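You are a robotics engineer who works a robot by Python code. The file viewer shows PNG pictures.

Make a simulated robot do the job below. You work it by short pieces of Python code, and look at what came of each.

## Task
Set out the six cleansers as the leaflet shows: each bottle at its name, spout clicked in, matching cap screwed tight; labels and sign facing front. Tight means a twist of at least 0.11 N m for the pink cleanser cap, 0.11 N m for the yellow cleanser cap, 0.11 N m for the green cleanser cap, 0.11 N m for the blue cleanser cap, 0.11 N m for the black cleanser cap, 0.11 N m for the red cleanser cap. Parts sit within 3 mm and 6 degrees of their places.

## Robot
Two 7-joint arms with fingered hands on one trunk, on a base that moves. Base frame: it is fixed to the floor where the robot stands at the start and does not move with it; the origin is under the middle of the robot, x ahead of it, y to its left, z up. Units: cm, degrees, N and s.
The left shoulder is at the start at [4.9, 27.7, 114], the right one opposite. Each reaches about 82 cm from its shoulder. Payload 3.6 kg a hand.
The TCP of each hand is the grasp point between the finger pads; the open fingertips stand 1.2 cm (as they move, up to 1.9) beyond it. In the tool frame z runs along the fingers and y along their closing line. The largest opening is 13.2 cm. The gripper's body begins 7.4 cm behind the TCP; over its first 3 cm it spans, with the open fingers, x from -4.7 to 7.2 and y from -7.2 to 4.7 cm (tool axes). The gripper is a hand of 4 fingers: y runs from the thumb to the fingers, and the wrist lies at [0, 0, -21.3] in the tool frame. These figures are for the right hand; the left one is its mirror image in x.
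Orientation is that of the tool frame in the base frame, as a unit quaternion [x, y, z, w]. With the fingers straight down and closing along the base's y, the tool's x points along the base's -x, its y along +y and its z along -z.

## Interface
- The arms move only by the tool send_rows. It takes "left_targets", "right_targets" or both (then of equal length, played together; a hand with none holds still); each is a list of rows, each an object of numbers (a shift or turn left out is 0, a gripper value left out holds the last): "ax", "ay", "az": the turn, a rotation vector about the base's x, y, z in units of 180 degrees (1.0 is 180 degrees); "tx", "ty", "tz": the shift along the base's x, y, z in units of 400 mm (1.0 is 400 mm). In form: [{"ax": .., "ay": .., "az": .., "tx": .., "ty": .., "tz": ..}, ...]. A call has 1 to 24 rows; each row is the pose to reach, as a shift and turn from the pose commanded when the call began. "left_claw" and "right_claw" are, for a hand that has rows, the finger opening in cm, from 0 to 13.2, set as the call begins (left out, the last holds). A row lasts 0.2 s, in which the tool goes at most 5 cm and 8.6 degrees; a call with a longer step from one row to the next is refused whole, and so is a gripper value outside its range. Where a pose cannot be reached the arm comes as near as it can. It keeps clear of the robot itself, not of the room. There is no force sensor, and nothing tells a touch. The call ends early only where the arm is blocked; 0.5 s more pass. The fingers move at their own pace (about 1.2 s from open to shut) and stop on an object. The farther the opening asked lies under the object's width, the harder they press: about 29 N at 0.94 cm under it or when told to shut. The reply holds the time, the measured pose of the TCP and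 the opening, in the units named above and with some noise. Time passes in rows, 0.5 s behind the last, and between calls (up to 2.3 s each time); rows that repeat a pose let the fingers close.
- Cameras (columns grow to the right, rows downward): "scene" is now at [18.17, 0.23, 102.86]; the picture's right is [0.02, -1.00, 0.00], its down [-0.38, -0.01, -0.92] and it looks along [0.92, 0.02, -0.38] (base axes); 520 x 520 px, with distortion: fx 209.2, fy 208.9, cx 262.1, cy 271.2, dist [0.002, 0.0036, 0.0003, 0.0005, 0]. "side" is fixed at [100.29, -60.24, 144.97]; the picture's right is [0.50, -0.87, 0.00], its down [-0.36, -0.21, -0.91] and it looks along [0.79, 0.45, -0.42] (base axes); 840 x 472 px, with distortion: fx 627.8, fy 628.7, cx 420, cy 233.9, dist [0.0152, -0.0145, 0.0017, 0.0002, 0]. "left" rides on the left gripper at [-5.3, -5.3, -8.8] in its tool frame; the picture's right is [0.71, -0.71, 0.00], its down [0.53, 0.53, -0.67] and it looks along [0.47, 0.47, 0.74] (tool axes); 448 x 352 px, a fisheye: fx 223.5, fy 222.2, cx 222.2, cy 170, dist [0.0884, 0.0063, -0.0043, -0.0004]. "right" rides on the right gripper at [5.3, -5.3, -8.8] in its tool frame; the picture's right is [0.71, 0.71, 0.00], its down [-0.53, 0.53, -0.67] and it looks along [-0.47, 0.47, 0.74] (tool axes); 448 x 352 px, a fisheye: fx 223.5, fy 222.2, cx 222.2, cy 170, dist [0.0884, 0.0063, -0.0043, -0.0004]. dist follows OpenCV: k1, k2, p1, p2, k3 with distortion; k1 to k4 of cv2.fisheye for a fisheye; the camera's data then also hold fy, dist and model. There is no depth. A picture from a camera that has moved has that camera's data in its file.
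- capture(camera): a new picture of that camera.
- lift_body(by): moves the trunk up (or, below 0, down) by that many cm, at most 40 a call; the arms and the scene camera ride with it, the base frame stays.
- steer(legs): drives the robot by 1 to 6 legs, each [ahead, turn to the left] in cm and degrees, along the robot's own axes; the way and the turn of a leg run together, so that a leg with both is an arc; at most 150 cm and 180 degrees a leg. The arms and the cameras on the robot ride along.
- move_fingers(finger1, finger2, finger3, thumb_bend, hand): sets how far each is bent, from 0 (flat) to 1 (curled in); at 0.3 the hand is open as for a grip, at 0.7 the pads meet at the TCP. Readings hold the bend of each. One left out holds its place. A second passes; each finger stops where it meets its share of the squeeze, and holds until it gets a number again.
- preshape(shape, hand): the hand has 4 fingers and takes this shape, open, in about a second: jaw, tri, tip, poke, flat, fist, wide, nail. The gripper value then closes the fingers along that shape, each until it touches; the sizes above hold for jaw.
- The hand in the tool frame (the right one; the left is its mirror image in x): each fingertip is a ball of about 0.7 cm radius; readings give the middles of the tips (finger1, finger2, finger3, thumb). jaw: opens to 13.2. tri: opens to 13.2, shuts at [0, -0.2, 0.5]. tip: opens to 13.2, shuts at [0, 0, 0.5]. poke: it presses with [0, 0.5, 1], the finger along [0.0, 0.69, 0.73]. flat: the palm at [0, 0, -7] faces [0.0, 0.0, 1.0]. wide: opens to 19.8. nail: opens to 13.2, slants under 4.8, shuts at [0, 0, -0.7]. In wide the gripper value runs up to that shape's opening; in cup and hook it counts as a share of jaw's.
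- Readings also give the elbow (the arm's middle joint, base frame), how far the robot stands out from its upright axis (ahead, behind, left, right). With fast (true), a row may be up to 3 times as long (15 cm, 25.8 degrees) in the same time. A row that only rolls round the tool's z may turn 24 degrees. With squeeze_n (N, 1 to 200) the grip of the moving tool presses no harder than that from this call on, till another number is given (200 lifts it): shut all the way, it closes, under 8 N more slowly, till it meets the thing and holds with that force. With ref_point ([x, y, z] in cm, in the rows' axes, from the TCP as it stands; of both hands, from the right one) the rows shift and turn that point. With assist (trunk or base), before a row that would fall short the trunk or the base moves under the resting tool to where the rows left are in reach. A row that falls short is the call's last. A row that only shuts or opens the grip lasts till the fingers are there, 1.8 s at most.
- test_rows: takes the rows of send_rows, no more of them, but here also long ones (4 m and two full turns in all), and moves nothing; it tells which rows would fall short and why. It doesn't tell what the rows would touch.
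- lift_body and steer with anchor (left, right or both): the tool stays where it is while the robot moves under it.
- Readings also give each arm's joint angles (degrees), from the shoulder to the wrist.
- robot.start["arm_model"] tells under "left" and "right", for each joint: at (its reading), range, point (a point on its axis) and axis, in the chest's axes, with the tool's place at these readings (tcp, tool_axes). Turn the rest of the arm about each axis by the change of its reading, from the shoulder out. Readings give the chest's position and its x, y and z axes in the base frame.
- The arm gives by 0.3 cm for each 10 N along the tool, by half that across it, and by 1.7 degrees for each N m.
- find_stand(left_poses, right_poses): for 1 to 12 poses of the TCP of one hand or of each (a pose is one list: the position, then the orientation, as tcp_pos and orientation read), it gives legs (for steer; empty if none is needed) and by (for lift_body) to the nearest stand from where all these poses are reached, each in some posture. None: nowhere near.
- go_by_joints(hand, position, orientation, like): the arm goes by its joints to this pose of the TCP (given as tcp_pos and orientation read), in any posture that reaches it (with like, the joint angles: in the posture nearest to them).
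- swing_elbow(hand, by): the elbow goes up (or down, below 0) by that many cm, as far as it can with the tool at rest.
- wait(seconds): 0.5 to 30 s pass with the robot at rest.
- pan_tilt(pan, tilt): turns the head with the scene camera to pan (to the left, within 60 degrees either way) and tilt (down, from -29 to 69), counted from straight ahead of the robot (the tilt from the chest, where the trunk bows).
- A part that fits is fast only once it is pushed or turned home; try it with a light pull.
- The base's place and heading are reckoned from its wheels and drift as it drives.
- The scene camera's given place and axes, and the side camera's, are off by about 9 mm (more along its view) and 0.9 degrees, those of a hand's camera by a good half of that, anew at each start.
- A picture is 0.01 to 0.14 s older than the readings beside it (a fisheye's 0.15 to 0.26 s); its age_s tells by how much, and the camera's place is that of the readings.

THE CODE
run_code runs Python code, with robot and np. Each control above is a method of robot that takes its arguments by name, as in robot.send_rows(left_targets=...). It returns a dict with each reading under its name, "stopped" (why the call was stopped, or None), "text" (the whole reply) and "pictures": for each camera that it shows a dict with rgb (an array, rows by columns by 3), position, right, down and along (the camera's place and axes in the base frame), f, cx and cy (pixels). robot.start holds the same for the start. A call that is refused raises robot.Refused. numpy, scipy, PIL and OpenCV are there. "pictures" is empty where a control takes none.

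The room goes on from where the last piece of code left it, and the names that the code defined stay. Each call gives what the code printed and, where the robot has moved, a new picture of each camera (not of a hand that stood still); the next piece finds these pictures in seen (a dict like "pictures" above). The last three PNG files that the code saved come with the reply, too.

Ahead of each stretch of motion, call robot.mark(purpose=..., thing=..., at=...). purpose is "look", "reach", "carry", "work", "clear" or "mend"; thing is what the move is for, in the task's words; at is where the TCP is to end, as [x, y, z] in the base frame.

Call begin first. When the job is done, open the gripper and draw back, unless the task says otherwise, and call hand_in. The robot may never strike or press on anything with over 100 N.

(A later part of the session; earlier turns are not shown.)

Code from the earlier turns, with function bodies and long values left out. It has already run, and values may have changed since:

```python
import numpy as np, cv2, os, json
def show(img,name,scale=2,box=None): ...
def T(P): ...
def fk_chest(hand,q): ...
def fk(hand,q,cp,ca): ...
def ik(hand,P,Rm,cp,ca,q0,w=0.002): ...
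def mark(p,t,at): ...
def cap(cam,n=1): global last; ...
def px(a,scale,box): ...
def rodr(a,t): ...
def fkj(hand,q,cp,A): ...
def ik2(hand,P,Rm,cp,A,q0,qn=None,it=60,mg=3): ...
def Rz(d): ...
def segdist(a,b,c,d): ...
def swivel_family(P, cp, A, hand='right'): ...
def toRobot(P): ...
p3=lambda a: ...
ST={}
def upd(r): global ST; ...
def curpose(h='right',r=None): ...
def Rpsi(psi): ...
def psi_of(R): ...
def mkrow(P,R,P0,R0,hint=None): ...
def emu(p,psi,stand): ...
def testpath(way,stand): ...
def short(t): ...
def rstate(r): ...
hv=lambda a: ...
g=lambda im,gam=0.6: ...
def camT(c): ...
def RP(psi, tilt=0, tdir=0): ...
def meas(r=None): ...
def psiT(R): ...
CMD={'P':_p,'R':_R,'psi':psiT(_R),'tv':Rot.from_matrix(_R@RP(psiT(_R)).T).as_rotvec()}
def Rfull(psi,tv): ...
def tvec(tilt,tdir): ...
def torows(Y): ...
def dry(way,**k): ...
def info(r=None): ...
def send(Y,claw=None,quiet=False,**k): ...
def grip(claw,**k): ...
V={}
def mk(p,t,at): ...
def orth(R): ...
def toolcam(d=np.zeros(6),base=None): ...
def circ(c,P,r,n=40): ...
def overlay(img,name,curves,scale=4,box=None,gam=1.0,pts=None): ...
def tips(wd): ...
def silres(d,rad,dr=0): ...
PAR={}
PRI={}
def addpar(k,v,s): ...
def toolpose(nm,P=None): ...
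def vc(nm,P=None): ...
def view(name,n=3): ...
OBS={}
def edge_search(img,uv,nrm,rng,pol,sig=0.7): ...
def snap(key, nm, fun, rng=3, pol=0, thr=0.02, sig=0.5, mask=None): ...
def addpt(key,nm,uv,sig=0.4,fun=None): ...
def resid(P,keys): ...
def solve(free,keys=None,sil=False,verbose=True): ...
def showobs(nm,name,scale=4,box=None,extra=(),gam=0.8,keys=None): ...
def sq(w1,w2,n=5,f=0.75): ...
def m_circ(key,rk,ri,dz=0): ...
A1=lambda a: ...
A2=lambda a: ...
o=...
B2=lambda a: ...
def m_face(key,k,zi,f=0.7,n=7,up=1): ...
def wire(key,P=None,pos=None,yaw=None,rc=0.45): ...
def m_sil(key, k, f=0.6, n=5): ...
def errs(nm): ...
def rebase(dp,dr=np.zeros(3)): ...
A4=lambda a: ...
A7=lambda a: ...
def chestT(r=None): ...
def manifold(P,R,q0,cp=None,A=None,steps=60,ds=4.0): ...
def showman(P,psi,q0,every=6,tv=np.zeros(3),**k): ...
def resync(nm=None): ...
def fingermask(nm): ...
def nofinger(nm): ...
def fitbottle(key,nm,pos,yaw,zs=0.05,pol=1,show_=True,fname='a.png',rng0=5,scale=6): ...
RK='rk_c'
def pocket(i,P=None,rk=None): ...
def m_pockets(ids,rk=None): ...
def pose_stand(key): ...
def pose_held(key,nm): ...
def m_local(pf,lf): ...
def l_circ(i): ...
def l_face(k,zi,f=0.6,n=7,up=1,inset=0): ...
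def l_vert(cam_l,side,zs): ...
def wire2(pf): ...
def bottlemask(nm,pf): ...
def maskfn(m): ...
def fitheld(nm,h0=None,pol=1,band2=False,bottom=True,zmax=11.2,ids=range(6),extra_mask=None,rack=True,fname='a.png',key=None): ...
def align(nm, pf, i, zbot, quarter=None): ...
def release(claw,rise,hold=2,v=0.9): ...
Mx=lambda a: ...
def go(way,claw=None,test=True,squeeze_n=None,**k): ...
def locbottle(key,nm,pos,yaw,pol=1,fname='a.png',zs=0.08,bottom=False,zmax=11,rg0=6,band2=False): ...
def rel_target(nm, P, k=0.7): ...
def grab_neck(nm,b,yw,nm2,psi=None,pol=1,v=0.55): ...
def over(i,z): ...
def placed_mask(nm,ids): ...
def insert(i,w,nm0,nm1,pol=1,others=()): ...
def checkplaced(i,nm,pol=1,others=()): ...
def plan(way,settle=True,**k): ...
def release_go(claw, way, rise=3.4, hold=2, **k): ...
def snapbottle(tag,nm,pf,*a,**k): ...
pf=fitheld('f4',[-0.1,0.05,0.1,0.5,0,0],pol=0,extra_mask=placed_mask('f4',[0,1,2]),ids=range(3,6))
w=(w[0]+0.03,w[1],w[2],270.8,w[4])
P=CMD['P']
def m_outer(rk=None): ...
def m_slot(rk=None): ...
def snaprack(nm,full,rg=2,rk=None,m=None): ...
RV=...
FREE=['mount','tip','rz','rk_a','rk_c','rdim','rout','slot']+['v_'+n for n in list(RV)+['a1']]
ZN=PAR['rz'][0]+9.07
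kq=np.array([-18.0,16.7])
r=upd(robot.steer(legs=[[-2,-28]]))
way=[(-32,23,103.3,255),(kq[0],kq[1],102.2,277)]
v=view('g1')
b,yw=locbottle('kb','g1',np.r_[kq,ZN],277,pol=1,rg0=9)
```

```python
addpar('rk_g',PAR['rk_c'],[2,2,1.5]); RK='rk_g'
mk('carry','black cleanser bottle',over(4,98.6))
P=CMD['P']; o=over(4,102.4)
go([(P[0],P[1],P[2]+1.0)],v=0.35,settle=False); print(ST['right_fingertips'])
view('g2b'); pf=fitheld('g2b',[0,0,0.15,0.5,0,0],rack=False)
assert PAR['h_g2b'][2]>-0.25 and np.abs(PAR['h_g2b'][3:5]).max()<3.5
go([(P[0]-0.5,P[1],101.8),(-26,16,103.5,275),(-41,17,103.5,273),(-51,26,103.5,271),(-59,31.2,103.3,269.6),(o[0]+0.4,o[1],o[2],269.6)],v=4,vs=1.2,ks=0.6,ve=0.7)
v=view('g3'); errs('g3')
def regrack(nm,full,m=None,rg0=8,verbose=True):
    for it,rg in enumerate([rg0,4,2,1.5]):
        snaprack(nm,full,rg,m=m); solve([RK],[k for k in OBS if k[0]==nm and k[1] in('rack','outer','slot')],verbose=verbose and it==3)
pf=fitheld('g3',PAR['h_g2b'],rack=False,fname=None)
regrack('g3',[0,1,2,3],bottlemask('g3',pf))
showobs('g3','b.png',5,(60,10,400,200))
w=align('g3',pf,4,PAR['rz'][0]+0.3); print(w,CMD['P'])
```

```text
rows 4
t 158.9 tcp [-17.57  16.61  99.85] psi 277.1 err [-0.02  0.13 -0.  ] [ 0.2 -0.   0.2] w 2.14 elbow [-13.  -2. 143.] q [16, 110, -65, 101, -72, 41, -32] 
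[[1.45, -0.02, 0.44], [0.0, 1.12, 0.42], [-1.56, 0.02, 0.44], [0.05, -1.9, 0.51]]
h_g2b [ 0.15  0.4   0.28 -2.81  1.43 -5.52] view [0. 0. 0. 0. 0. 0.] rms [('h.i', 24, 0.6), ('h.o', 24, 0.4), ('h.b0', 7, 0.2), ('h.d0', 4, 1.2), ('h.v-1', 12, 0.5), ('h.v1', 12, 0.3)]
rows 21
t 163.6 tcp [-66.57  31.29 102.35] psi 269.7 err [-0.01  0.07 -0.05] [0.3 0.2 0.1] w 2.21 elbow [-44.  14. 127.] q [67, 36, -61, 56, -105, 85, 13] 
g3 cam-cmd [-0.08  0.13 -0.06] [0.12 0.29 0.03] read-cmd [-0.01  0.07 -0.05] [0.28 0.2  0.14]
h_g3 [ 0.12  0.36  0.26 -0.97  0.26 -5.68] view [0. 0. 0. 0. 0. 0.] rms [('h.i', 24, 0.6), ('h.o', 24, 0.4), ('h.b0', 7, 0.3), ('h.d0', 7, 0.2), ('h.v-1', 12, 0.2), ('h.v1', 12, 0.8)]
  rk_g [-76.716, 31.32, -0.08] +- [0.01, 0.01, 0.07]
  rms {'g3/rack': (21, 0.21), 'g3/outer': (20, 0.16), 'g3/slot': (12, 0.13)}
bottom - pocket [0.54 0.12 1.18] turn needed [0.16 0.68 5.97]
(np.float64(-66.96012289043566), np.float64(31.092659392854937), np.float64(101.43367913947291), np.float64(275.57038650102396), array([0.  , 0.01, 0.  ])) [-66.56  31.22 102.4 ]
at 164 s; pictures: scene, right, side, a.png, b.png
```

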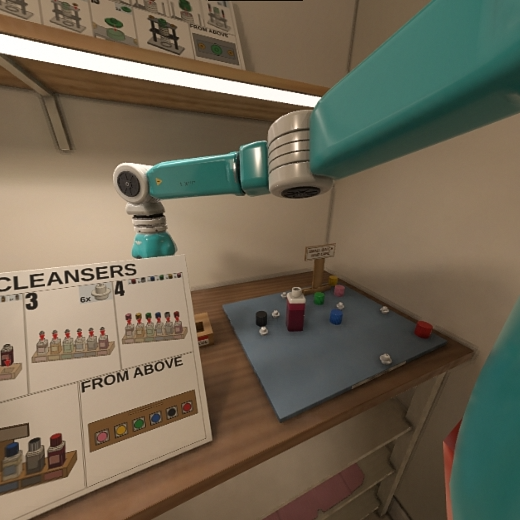

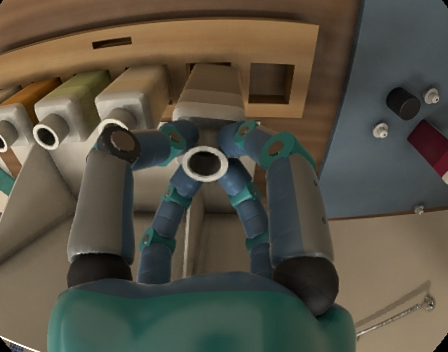

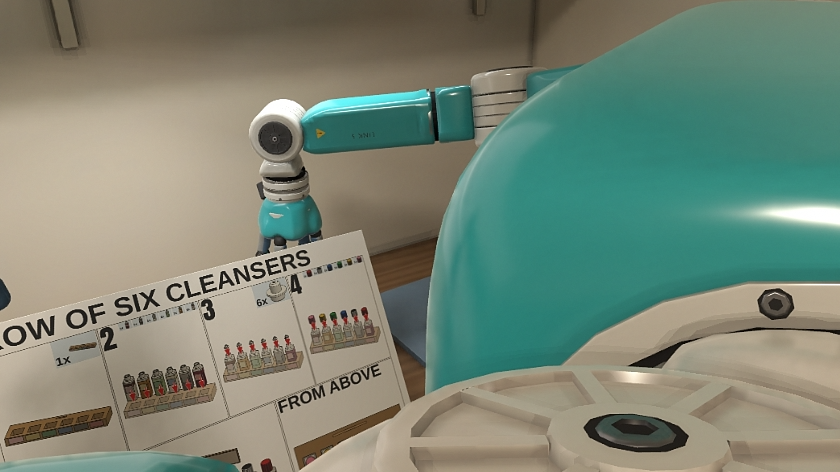

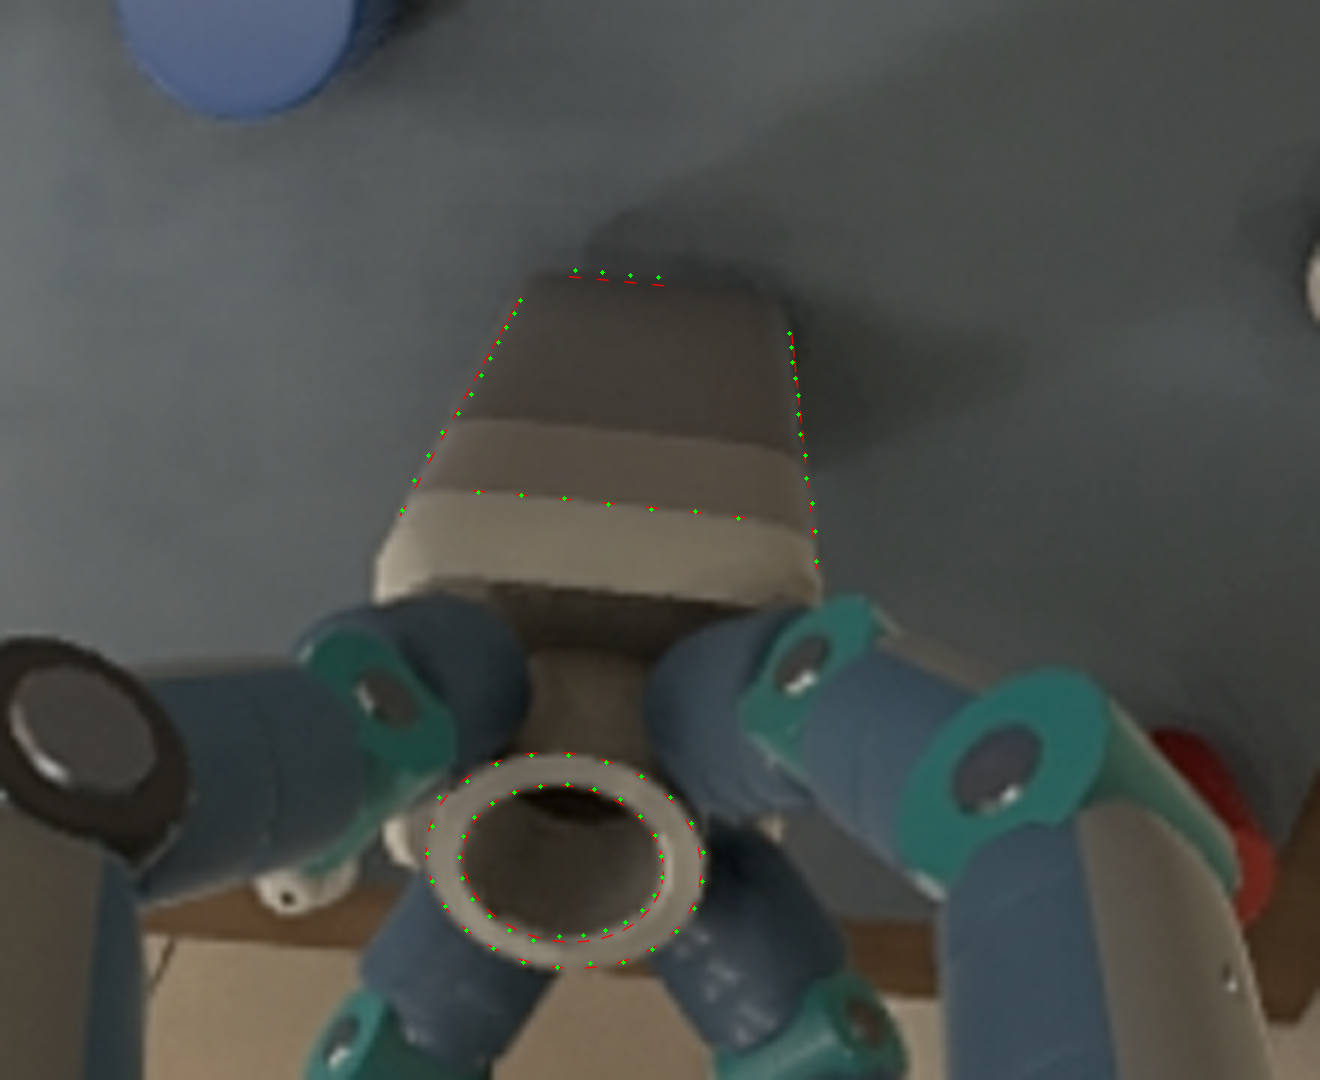

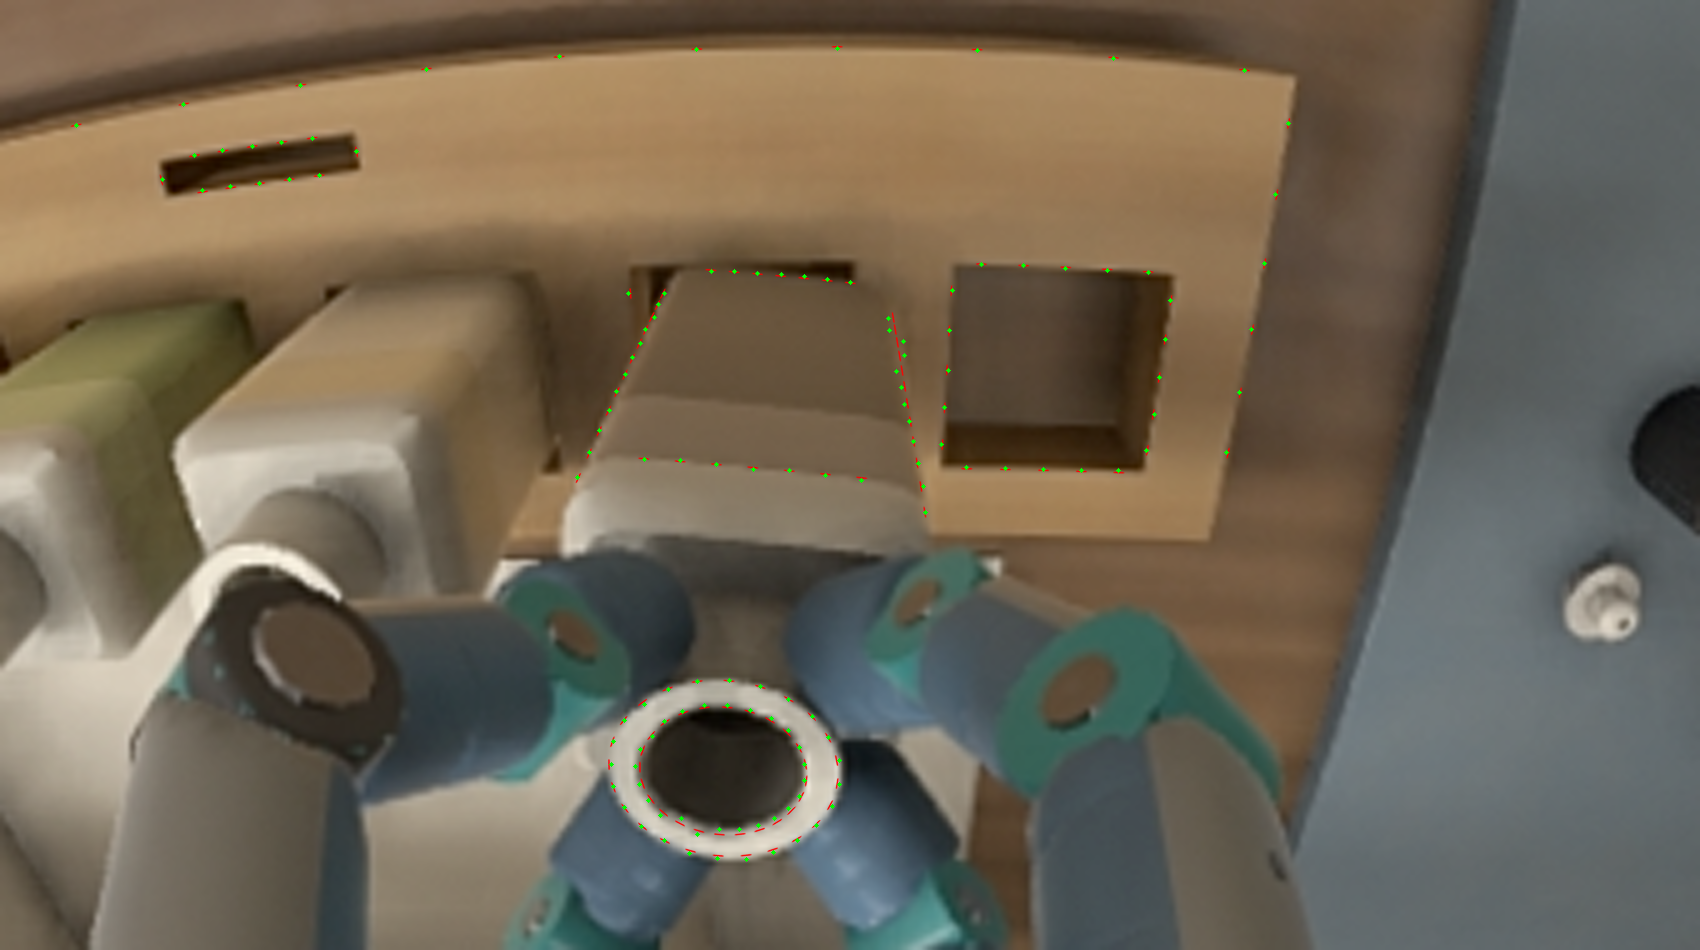

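```python
go([(w[0],w[1],w[2]+0.25,w[3],w[4])],v=0.5,w=2.5)
view('g4'); pf=fitheld('g4',PAR['h_g3'],extra_mask=placed_mask('g4',[0,1,2,3]),ids=[5],rack=False,fname=None)
m=bottlemask('g4',pf)
def regview(nm,full,m=None,rg0=4):
    PRI['v_'+nm][1][:]=[.15,.15,.12,.12,.12,.15]
    for rg in (rg0,2,1.5):
        snaprack(nm,full,rg,m=m); ks=[k for k in OBS if k[0]==nm and k[1] in('rack','outer','slot')]; solve(['v_'+nm],ks,verbose=False)
    print(nm,'view',PAR['v_'+nm],[(k[1],len(r),round(float(np.sqrt(np.mean(r**2)))*OBS[k][4],1)) for k,r in zip(ks,resid(PAR,ks)) if len(r)])
regview('g4',[0,1,2,3],m); showobs('g4','a.png',6,(110,20,330,200))
w=align('g4',pf,4,PAR['rz'][0]+0.25); print(w,CMD['P'])
```

```text
rows 5
t 165.1 tcp [-67.03  31.18 101.5 ] psi 275.4 err [-0.07  0.09 -0.18] [-0.1 -0.  -0.1] w 2.25 elbow [-44.  13. 127.] q [66, 35, -61, 55, -105, 84, 7] 
h_g4 [ 0.06  0.36  0.2  -1.11 -1.22 -5.71] view [0. 0. 0. 0. 0. 0.] rms [('h.i', 24, 0.7), ('h.o', 24, 0.6), ('h.b0', 7, 0.4), ('h.d0', 7, 0.2), ('h.v-1', 12, 0.1), ('h.v1', 11, 0.7)]
g4 view [-0.08  0.21 -0.01  0.03  0.    0.01] [('rack', 19, 0.2), ('outer', 19, 0.1), ('slot', 12, 0.1)]
bottom - pocket [0.06 0.22 0.35] turn needed [-1.4   0.44  0.2 ]
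(np.float64(-66.9325540960921), np.float64(31.148755890122818), np.float64(101.50928102018105), np.float64(275.77490590691275), array([-0.02,  0.02, -0.  ])) [-66.96  31.09 101.68]
at 165 s; pictures: scene, right, side, a.png
```

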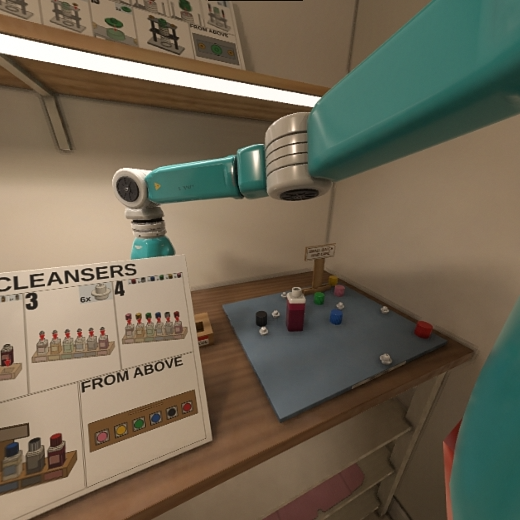

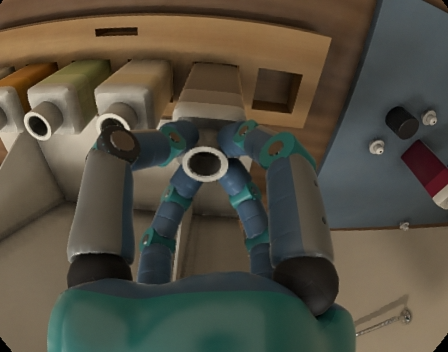

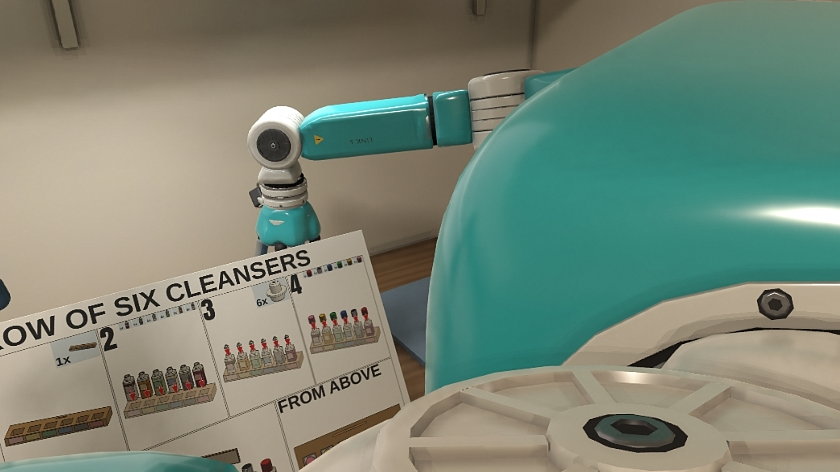

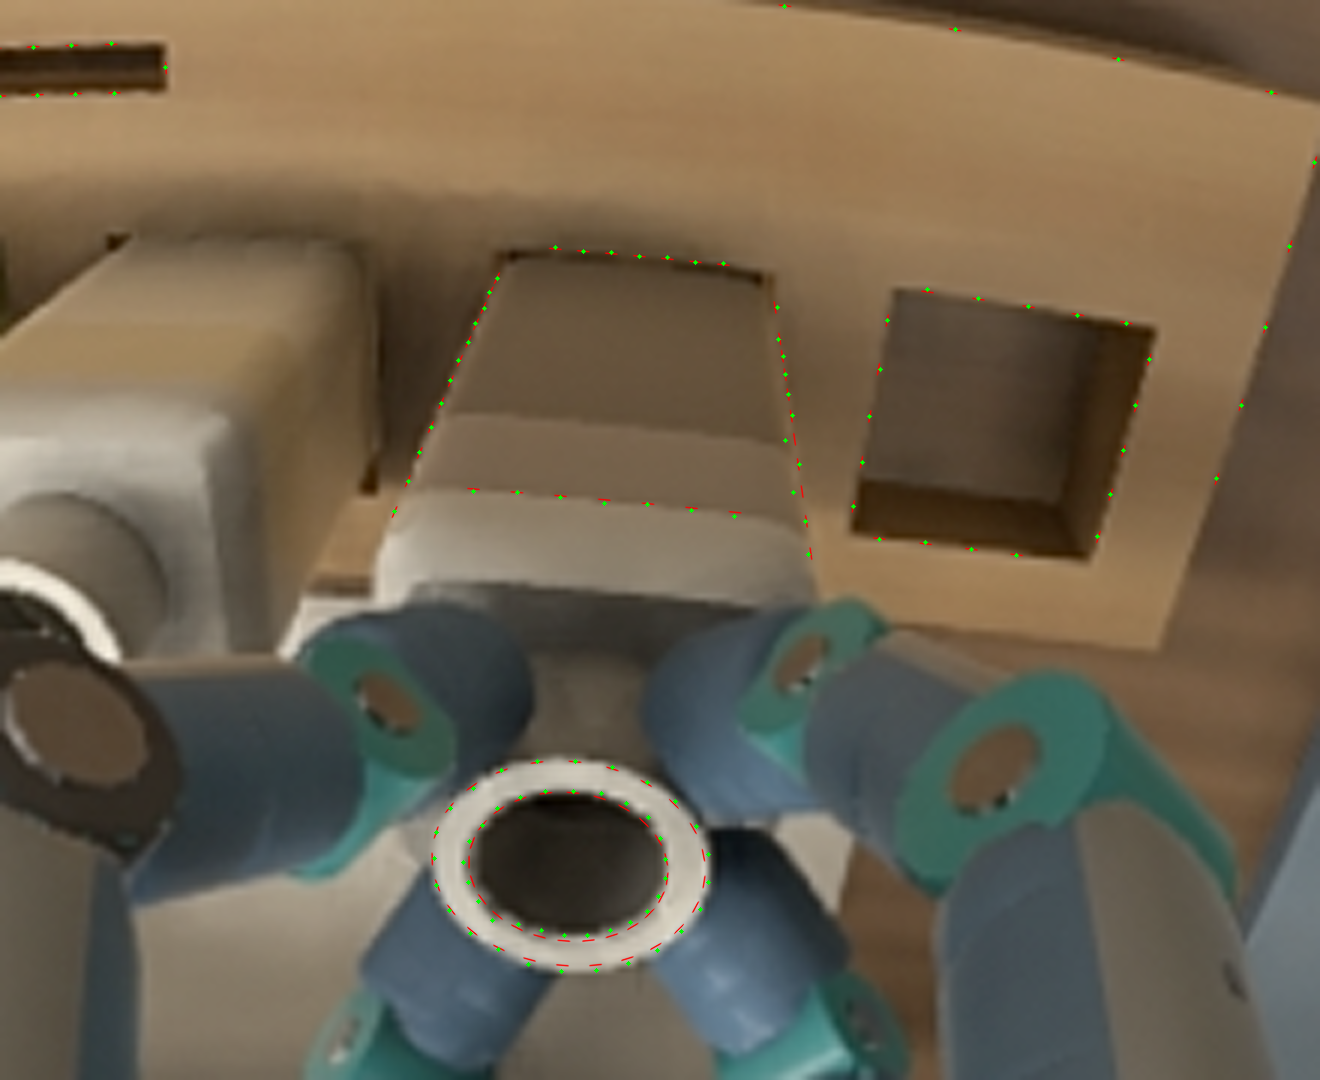

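```python
addpar('h_g4',PAR['h_g3'],[.1,.1,.1,1,0.3,1]); pf=pose_held('h_g4','g4')
for it in range(2):
    snapbottle('h','g4',pf,1.5,bottom=False,zmax=11); snap('h.d0','g4',m_local(pf,l_face(0,4,up=-1)),1.5,-1,thr=.003)
    solve(['h_g4'],[k for k in OBS if k[0]=='g4' and k[1].startswith('h.')],verbose=it)
w=align('g4',pf,4,PAR['rz'][0]+0.2); print(w,CMD['P'])
def insert(i,w,nm0,nm1,pol=1,others=()):
    zin=w[2]-1.05; h0=PAR['h_'+nm0].copy()
    go([w,(w[0],w[1],zin,w[3],w[4])],v=0.33,w=0.6)
    view(nm1); pf=fitheld(nm1,h0,pol=pol,bottom=False,zmax=10,rack=False,fname=None); regview(nm1,list(others)+[i],bottlemask(nm1,pf)); showobs(nm1,'b.png',5,(110,20,330,200))
    p,R=pf(PAR); dz=PAR['h_'+nm1][2]-h0[2]; print('neck top',p-pocket(i),'slip',dz,'expected',11.6-0.85)
    if dz>0.17 or p[2]-PAR['rz'][0]>11.1 or np.abs(PAR['h_'+nm1][3:5]-h0[3:5]).max()>1.6: raise RuntimeError('caught?')
    go([(w[0],w[1],CMD['P'][2]-(p[2]-ZN-0.02),w[3],w[4])],v=0.55,settle=False)
assert np.abs(np.array(w[:2])-CMD['P'][:2]).max()<0.25
insert(4,w,'g4','g5',others=[0,1,2,3])
```

```text
h_g4 [0.119, 0.346, 0.285, -0.621, 0.054, -5.969] +- [0.02, 0.01, 0.03, 0.14, 0.12, 0.56]
  rms {'g4/h.i': (24, 0.72), 'g4/h.o': (24, 0.31), 'g4/h.b0': (7, 0.22), 'g4/h.v-1': (12, 0.15), 'g4/h.v1': (12, 0.87), 'g4/h.d0': (7, 0.12)}
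bottom - pocket [-0.02  0.02  0.42] turn needed [-0.1   0.01  0.45]
(np.float64(-66.93895499549737), np.float64(31.092724573871045), np.float64(101.38040595647406), np.float64(276.0222846036863), array([0.  , 0.01, 0.  ])) [-66.96  31.09 101.68]
rows 7
t 167.0 tcp [-66.92  31.09 100.29] psi 276.0 err [ 0.02 -0.01 -0.04] [ 0.  -0.2  0. ] w 2.25 elbow [-44.  13. 126.] q [66, 35, -62, 53, -105, 82, 5] 
h_g5 [ 0.14  0.33  0.32 -0.51 -0.08 -6.77] view [0. 0. 0. 0. 0. 0.] rms [('h.i', 24, 0.8), ('h.o', 24, 0.2), ('h.b0', 7, 0.4), ('h.v-1', 12, 0.2), ('h.v1', 11, 0.3)]
g5 view [ 0.02  0.33  0.01  0.04 -0.    0.06] [('rack', 16, 0.1), ('outer', 18, 0.1), ('slot', 12, 0.1)]
neck top [ 0.07  0.05 10.83] slip 0.03140835534012021 expected 10.75
rows 5
t 168.5 tcp [-66.88  31.21  98.8 ] psi 276.0 err [0.06 0.11 0.21] [ 0.  -0.2  0. ] w 2.24 elbow [-45.  13. 126.] q [65, 33, -62, 51, -106, 81, 4]
at 168 s; pictures: scene, right, side, b.png
```

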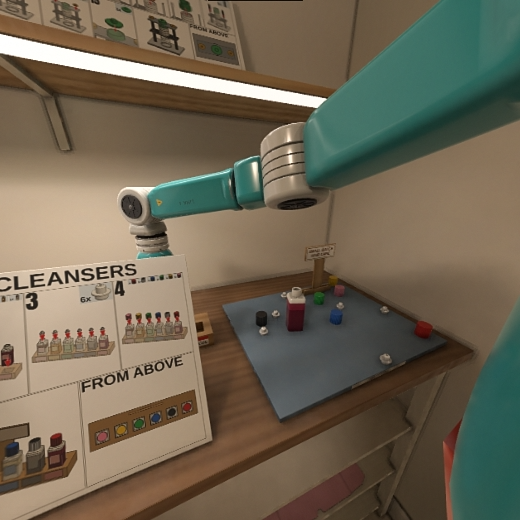

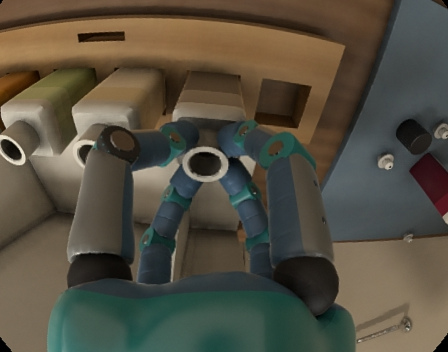

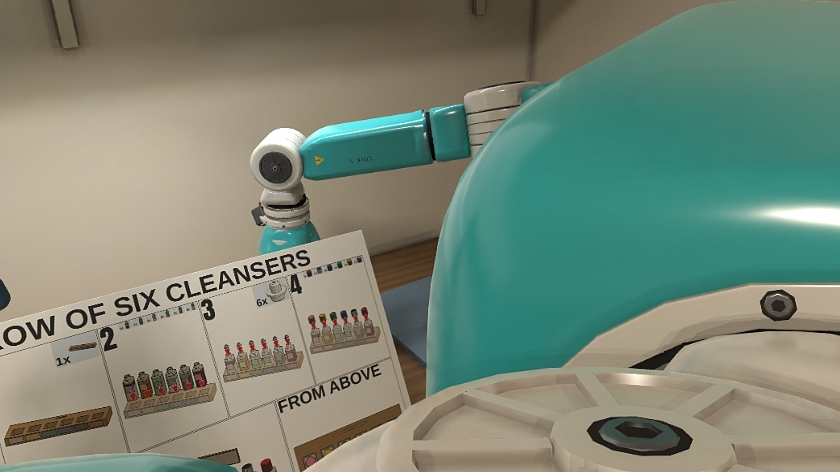

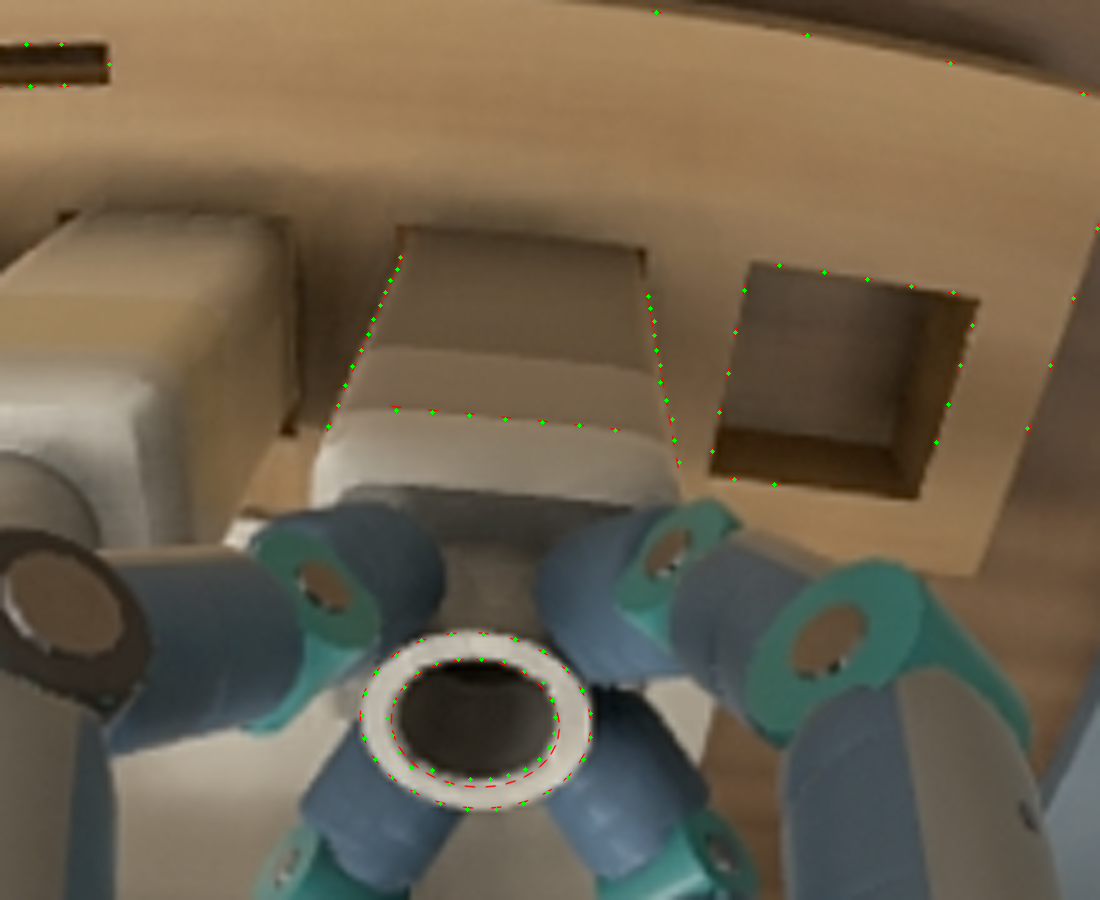

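```python
import inspect
print([ (k,PAR[k]) for k in PAR if not k.startswith('v_') and not k.startswith('h_')])
print(list(V.keys()))
sc=camT(cap('scene',4)); show(g(sc['rgb'],0.8),'a.png',3,(100,120,460,400))
sd=camT(cap('side',4)); show(g(sd['rgb'],0.8),'b.png',1.6)
```

```text
[('mount', array([ 0.52,  0.26, -0.43, -0.32, -0.19, -0.14])), ('tip', array([0.83, 0.19])), ('rack', array([-76.87,  31.45,  89.38,  -0.56])), ('rdim', array([6.21, 4.38, 4.38])), ('neck', array([0.88, 1.21])), ('matBL', array([-51.2 ,  44.36,  86.54])), ('footR', array([-61.04,  24.91,  85.92])), ('s1', array([-44.26,  25.21,  88.8 ])), ('pinkB', array([-43.9 ,  15.55,  98.82])), ('rfr', array([19.83, -3.81])), ('body', array([ 4.23,  3.06,  5.07,  1.8 , 11.68])), ('pinkB_y', array([203.28])), ('pk2', array([-37.49,   8.29,  98.85])), ('pk2_y', array([186.11])), ('pk3', array([-37.83,   8.37,  98.86])), ('pk3_y', array([186.1])), ('pk4', array([-37.72,   8.44,  98.69])), ('pk4_y', array([186.66])), ('pk5', array([-37.55,   8.7 ,  98.84])), ('pk5_y', array([185.19])), ('rz', array([89.74])), ('rk_a', array([-76.39,  31.34,  -0.47])), ('rk_b', array([-76.47,  30.91,   0.29])), ('rk_c', array([-76.32,  31.23,  -0.37])), ('rc', array([0.6])), ('h1', array([ 0.13,  0.2 ,  0.42, -0.4 ,  1.02, -0.68])), ('B0', array([-91.95,  31.21,  98.68])), ('B0_y', array([269.74])), ('yb', array([-36.95,  17.88,  98.74])), ('yb_y', array([187.07])), ('tmp', array([-17.73,  16.52,  98.86])), ('tmp_y', array([276.77])), ('B1', array([-85.75,  31.22,  98.79])), ('B1_y', array([269.24])), ('bb', array([-42.03,  38.82,  98.76])), ('bb_y', array([115.18])), ('rb', array([-35.4 ,  24.85,  98.68])), ('rb_y', array([340.94])), ('gb', array([-27.49,  33.  ,  98.81])), ('gb_y', array([127.11])), ('rout', array([19.51,  6.19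, -3.75])), ('slot', array([0.01, 4.8 , 4.2 , 0.73])), ('kb', array([-17.5 ,  16.45,  98.81])), ('kb_y', array([276.84])), ('rk_g', array([-76.72,  31.32,  -0.08]))]
['a1', 'a2', 'a3', 'a4', 'a5', 'a6', 'a7', 'b1', 'b2', 'b3', 'b4', 'b5', 'b6', 'c1', 'c2', 'c3', 'c4', 'c5', 'c6', 'd1', 'd2', 'd3', 'd4', 'd5', 'd6', 'e1', 'e2', 'e3', 'e4', 'e5', 'f1', 'f2', 'f4', 'f5', 'f6', 'g0', 'g1', 'g2', 'g2b', 'g3', 'g4', 'g5']
at 168 s; pictures: a.png, b.png
```

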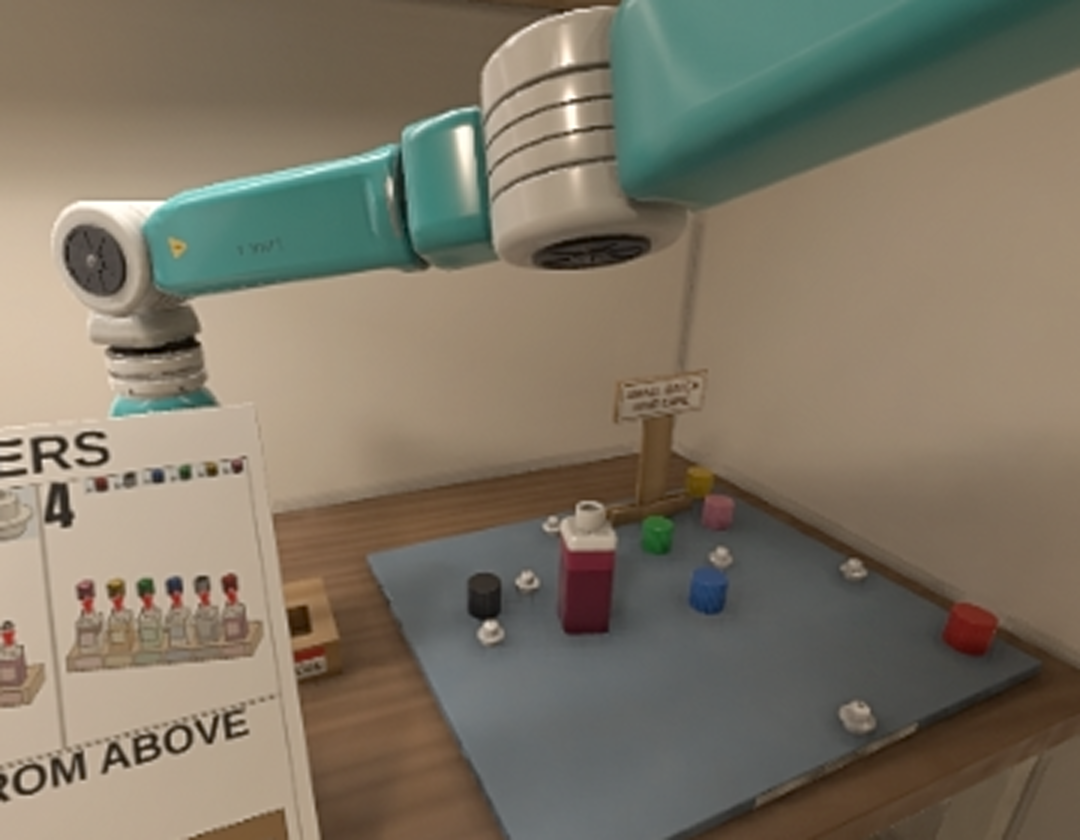

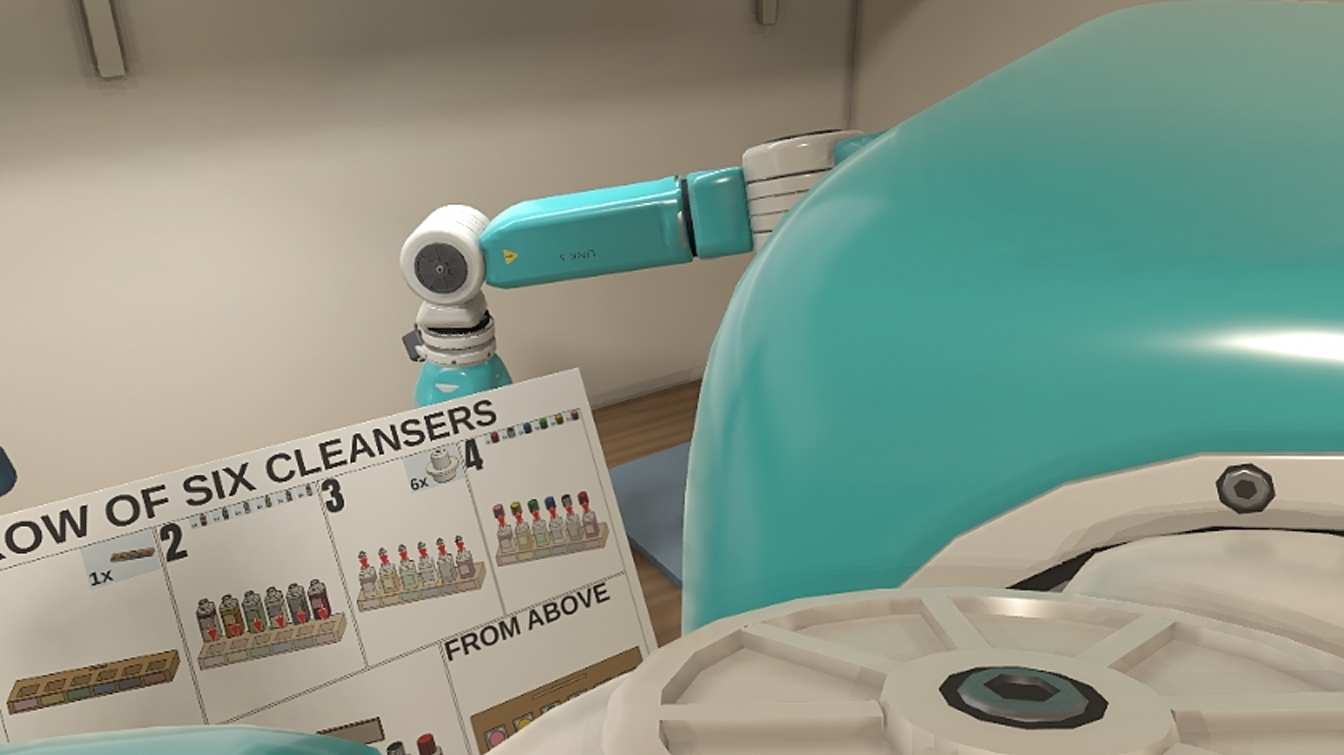

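```python
way=[(-58,30.5,103,290),(-44,26.5,103,325),(-35.5,24.85,102.0,341)]
print(dry([(-66.9,31.1,102,276)]+way))
mk('reach','red cleanser bottle',(-35.4,24.85,98.85))
release_go(5.6,way,v=3.2)
view('h0')
b,yw=locbottle('rb','h0',[-35.4,24.85,98.8],341,pol=1,rg0=10)
show(g(V['h0']['rgb'],0.8),'b.png',2.5)
```

```text
every row is in reach
rows 17
t 173.2 tcp [-35.55  24.86 101.82] psi 341.0 err [-0.05  0.01 -0.18] [ 0.   0.1 -0. ] w 5.66 elbow [-17.   5. 134.] q [38, 88, -57, 99, -92, 69, -68] 
rb [-35.1   24.64  98.69] [342.67] [('rb.i', 24, 0.5), ('rb.o', 16, 0.5), ('rb.b2', 7, 0.1), ('rb.v-1', 12, 0.5), ('rb.v1', 12, 1.1)]
at 173 s; pictures: scene, right, side, a.png, b.png
```

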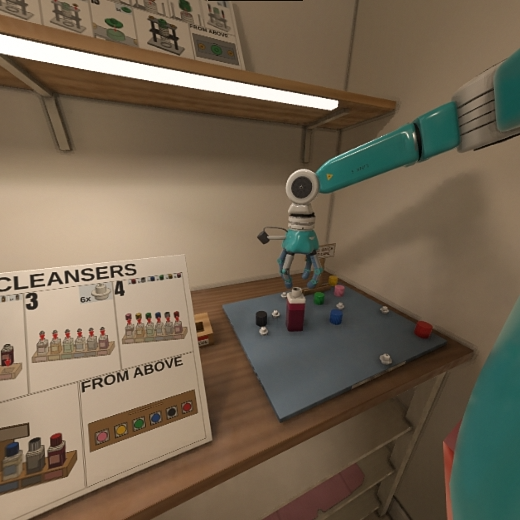

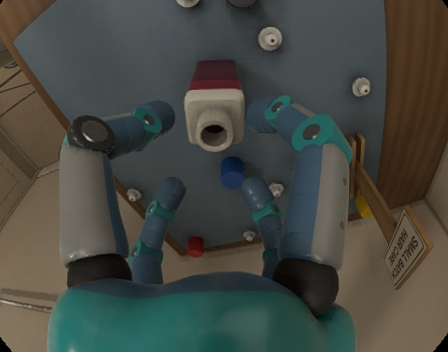

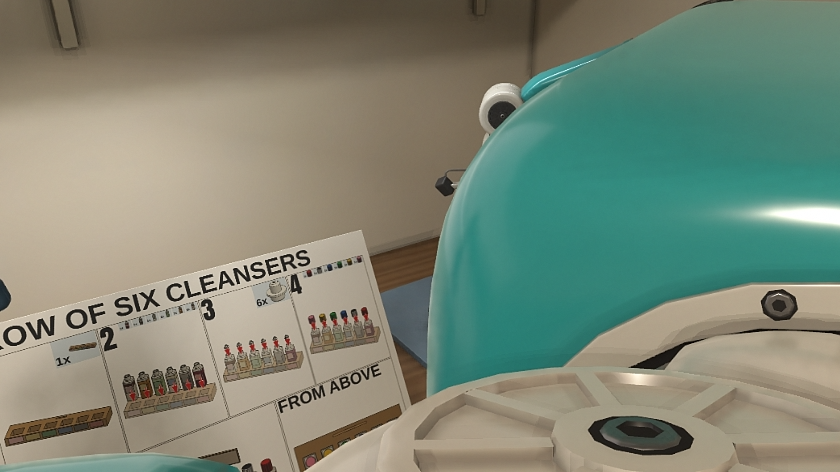

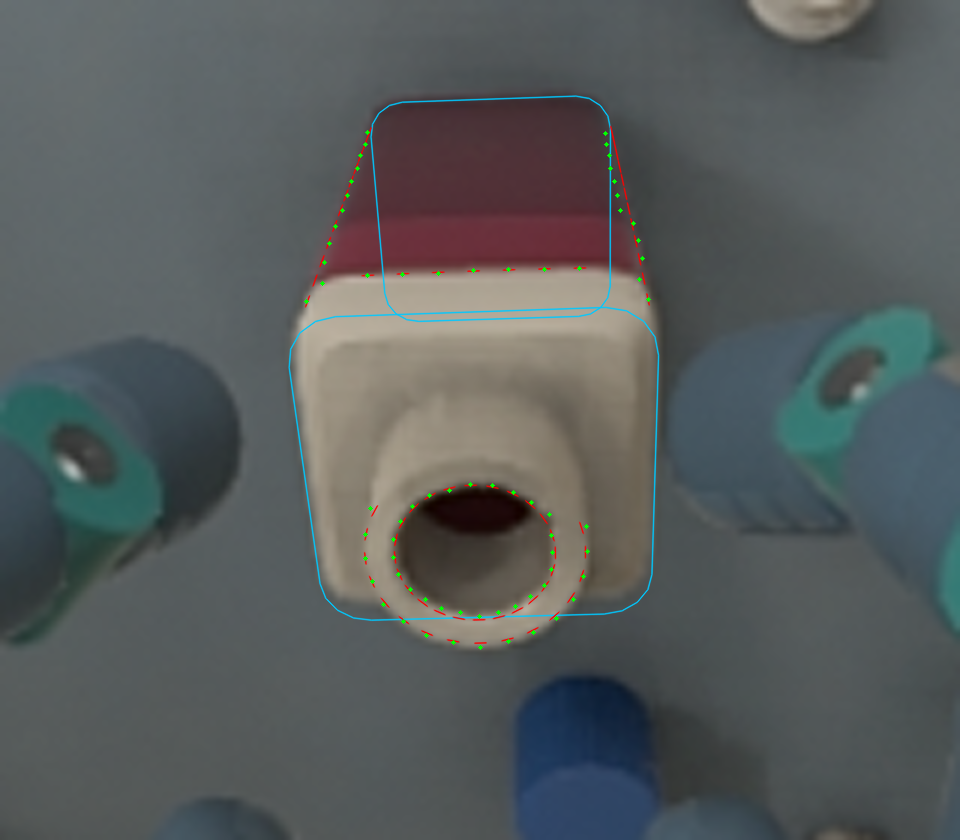

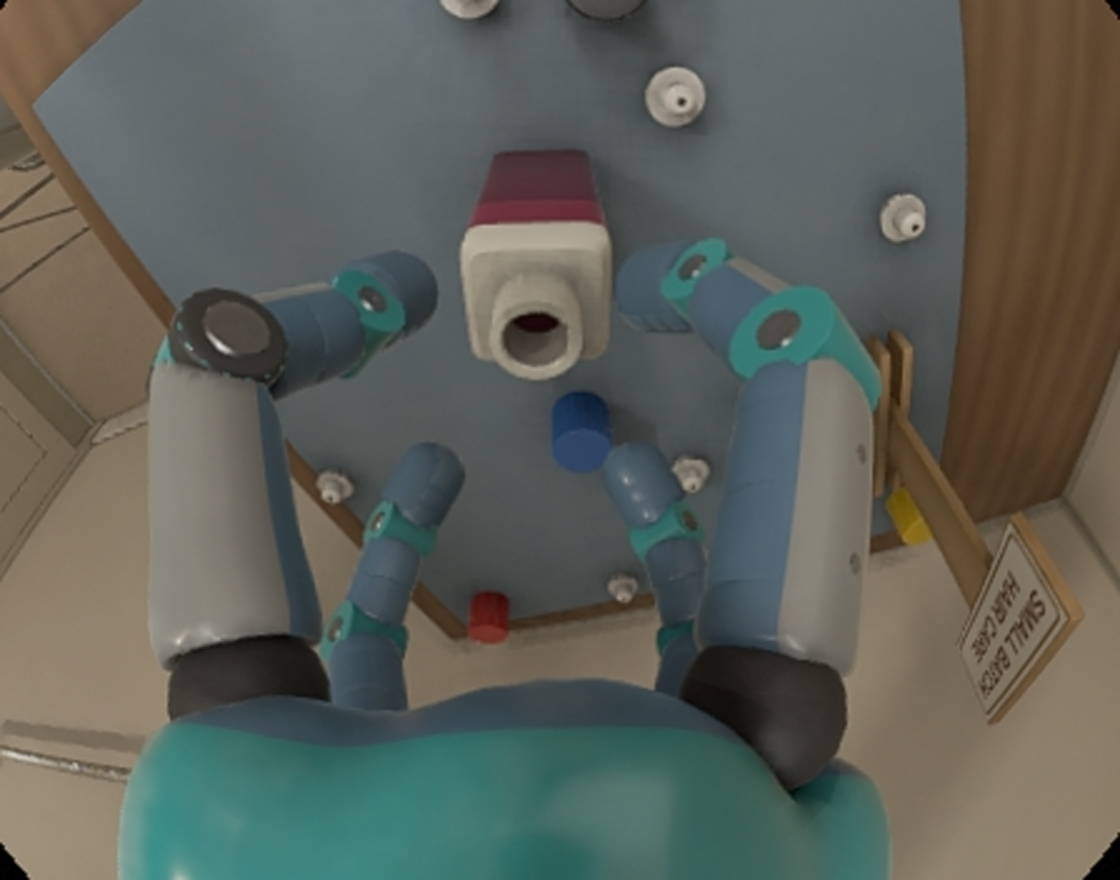

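```python
grab_neck('h0',np.r_[b[:2],ZN+0.05],342.2,'h1')
view('h2'); pf=fitheld('h2',[0,0,0,0,0,0],rack=False)
```

```text
rows 8
t 175.0 tcp [-34.99  24.78  98.8 ] psi 341.9 err [ 0.18  0.03 -0.15] [-0.3  0.1 -0.3] w 5.66 elbow [-18.   5. 132.] q [36, 85, -58, 96, -94, 66, -70] 
tmp [-35.49  24.64  98.61] [341.35] [('tmp.i', 24, 0.7), ('tmp.o', 19, 0.5), ('tmp.b2', 7, 0.2), ('tmp.v-1', 12, 0.3), ('tmp.v1', 10, 1.1)]
neck - tcp [-0.34  0.07 -0.07]
Traceback (most recent call last):
  File "code86", line 1, in <module>
    grab_neck('h0',np.r_[b[:2],ZN+0.05],342.2,'h1')
    ~~~~~~~~~^^^^^^^^^^^^^^^^^^^^^^^^^^^^^^^^^^^^^^
  File "code63", line 9, in grab_neck
    if np.abs(d[:2]).max()>0.3 or not -0.2<d[2]<0.22: raise RuntimeError('off')
                                                      ^^^^^^^^^^^^^^^^^^^^^^^^^
RuntimeError: off
at 175 s; pictures: scene, right, side
```

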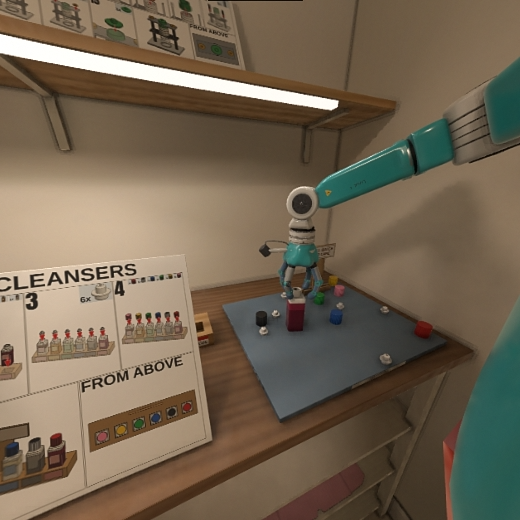

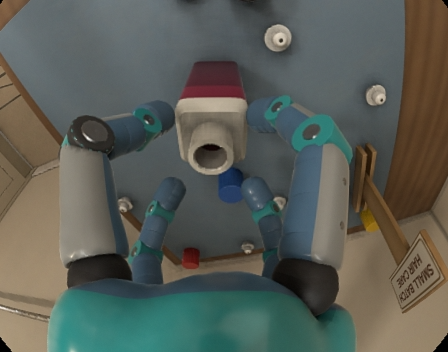

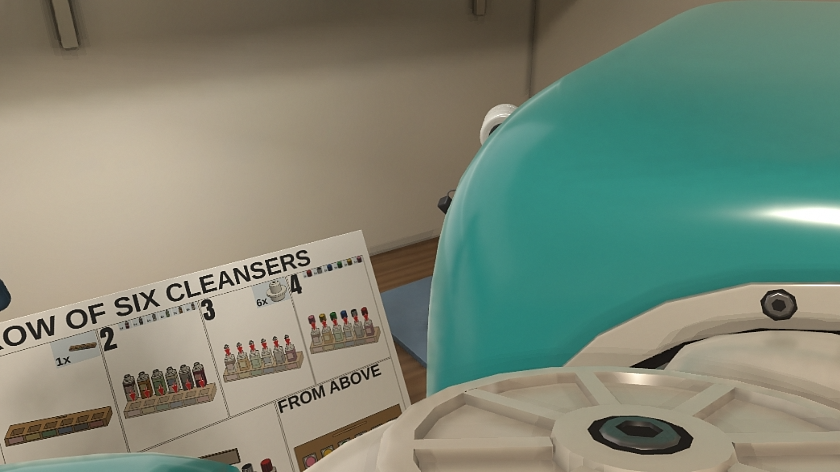

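```python
P=CMD['P']; send(np.array([np.r_[P+[-0.32,0.05,-0.02],341.6,0,0,0]]))
grip(0,squeeze_n=20); print(ST['right_fingertips'])
view('h2'); pf=fitheld('h2',[0,0,0,0,0,0],rack=False)
```

```text
t 175.7 tcp [-35.52  24.88  98.7 ] psi 341.5 err [-0.03  0.08 -0.23] [-0.2  0.2 -0.1] w 5.66 elbow [-18.   5. 132.] q [36, 84, -58, 96, -94, 66, -69] 
t 177.8 tcp [-35.49  24.87  98.67] psi 341.5 err [ 0.    0.07 -0.26] [-0.2  0.2 -0.1] w 1.7 elbow [-18.   5. 132.] q [36, 84, -58, 96, -94, 66, -69] 
[[1.6, 0.07, 0.5], [-0.01, 1.54, 0.54], [-1.63, 0.09, 0.51], [0.01, -1.6, 0.48]]
h_h2 [-0.09  0.04 -0.02 -0.27 -0.19  0.62] view [0. 0. 0. 0. 0. 0.] rms [('h.i', 24, 0.7), ('h.o', 21, 0.4), ('h.b0', 7, 0.1), ('h.d0', 7, 0.2), ('h.v-1', 12, 0.2), ('h.v1', 12, 1.1)]
at 178 s; pictures: scene, right, side, a.png
```

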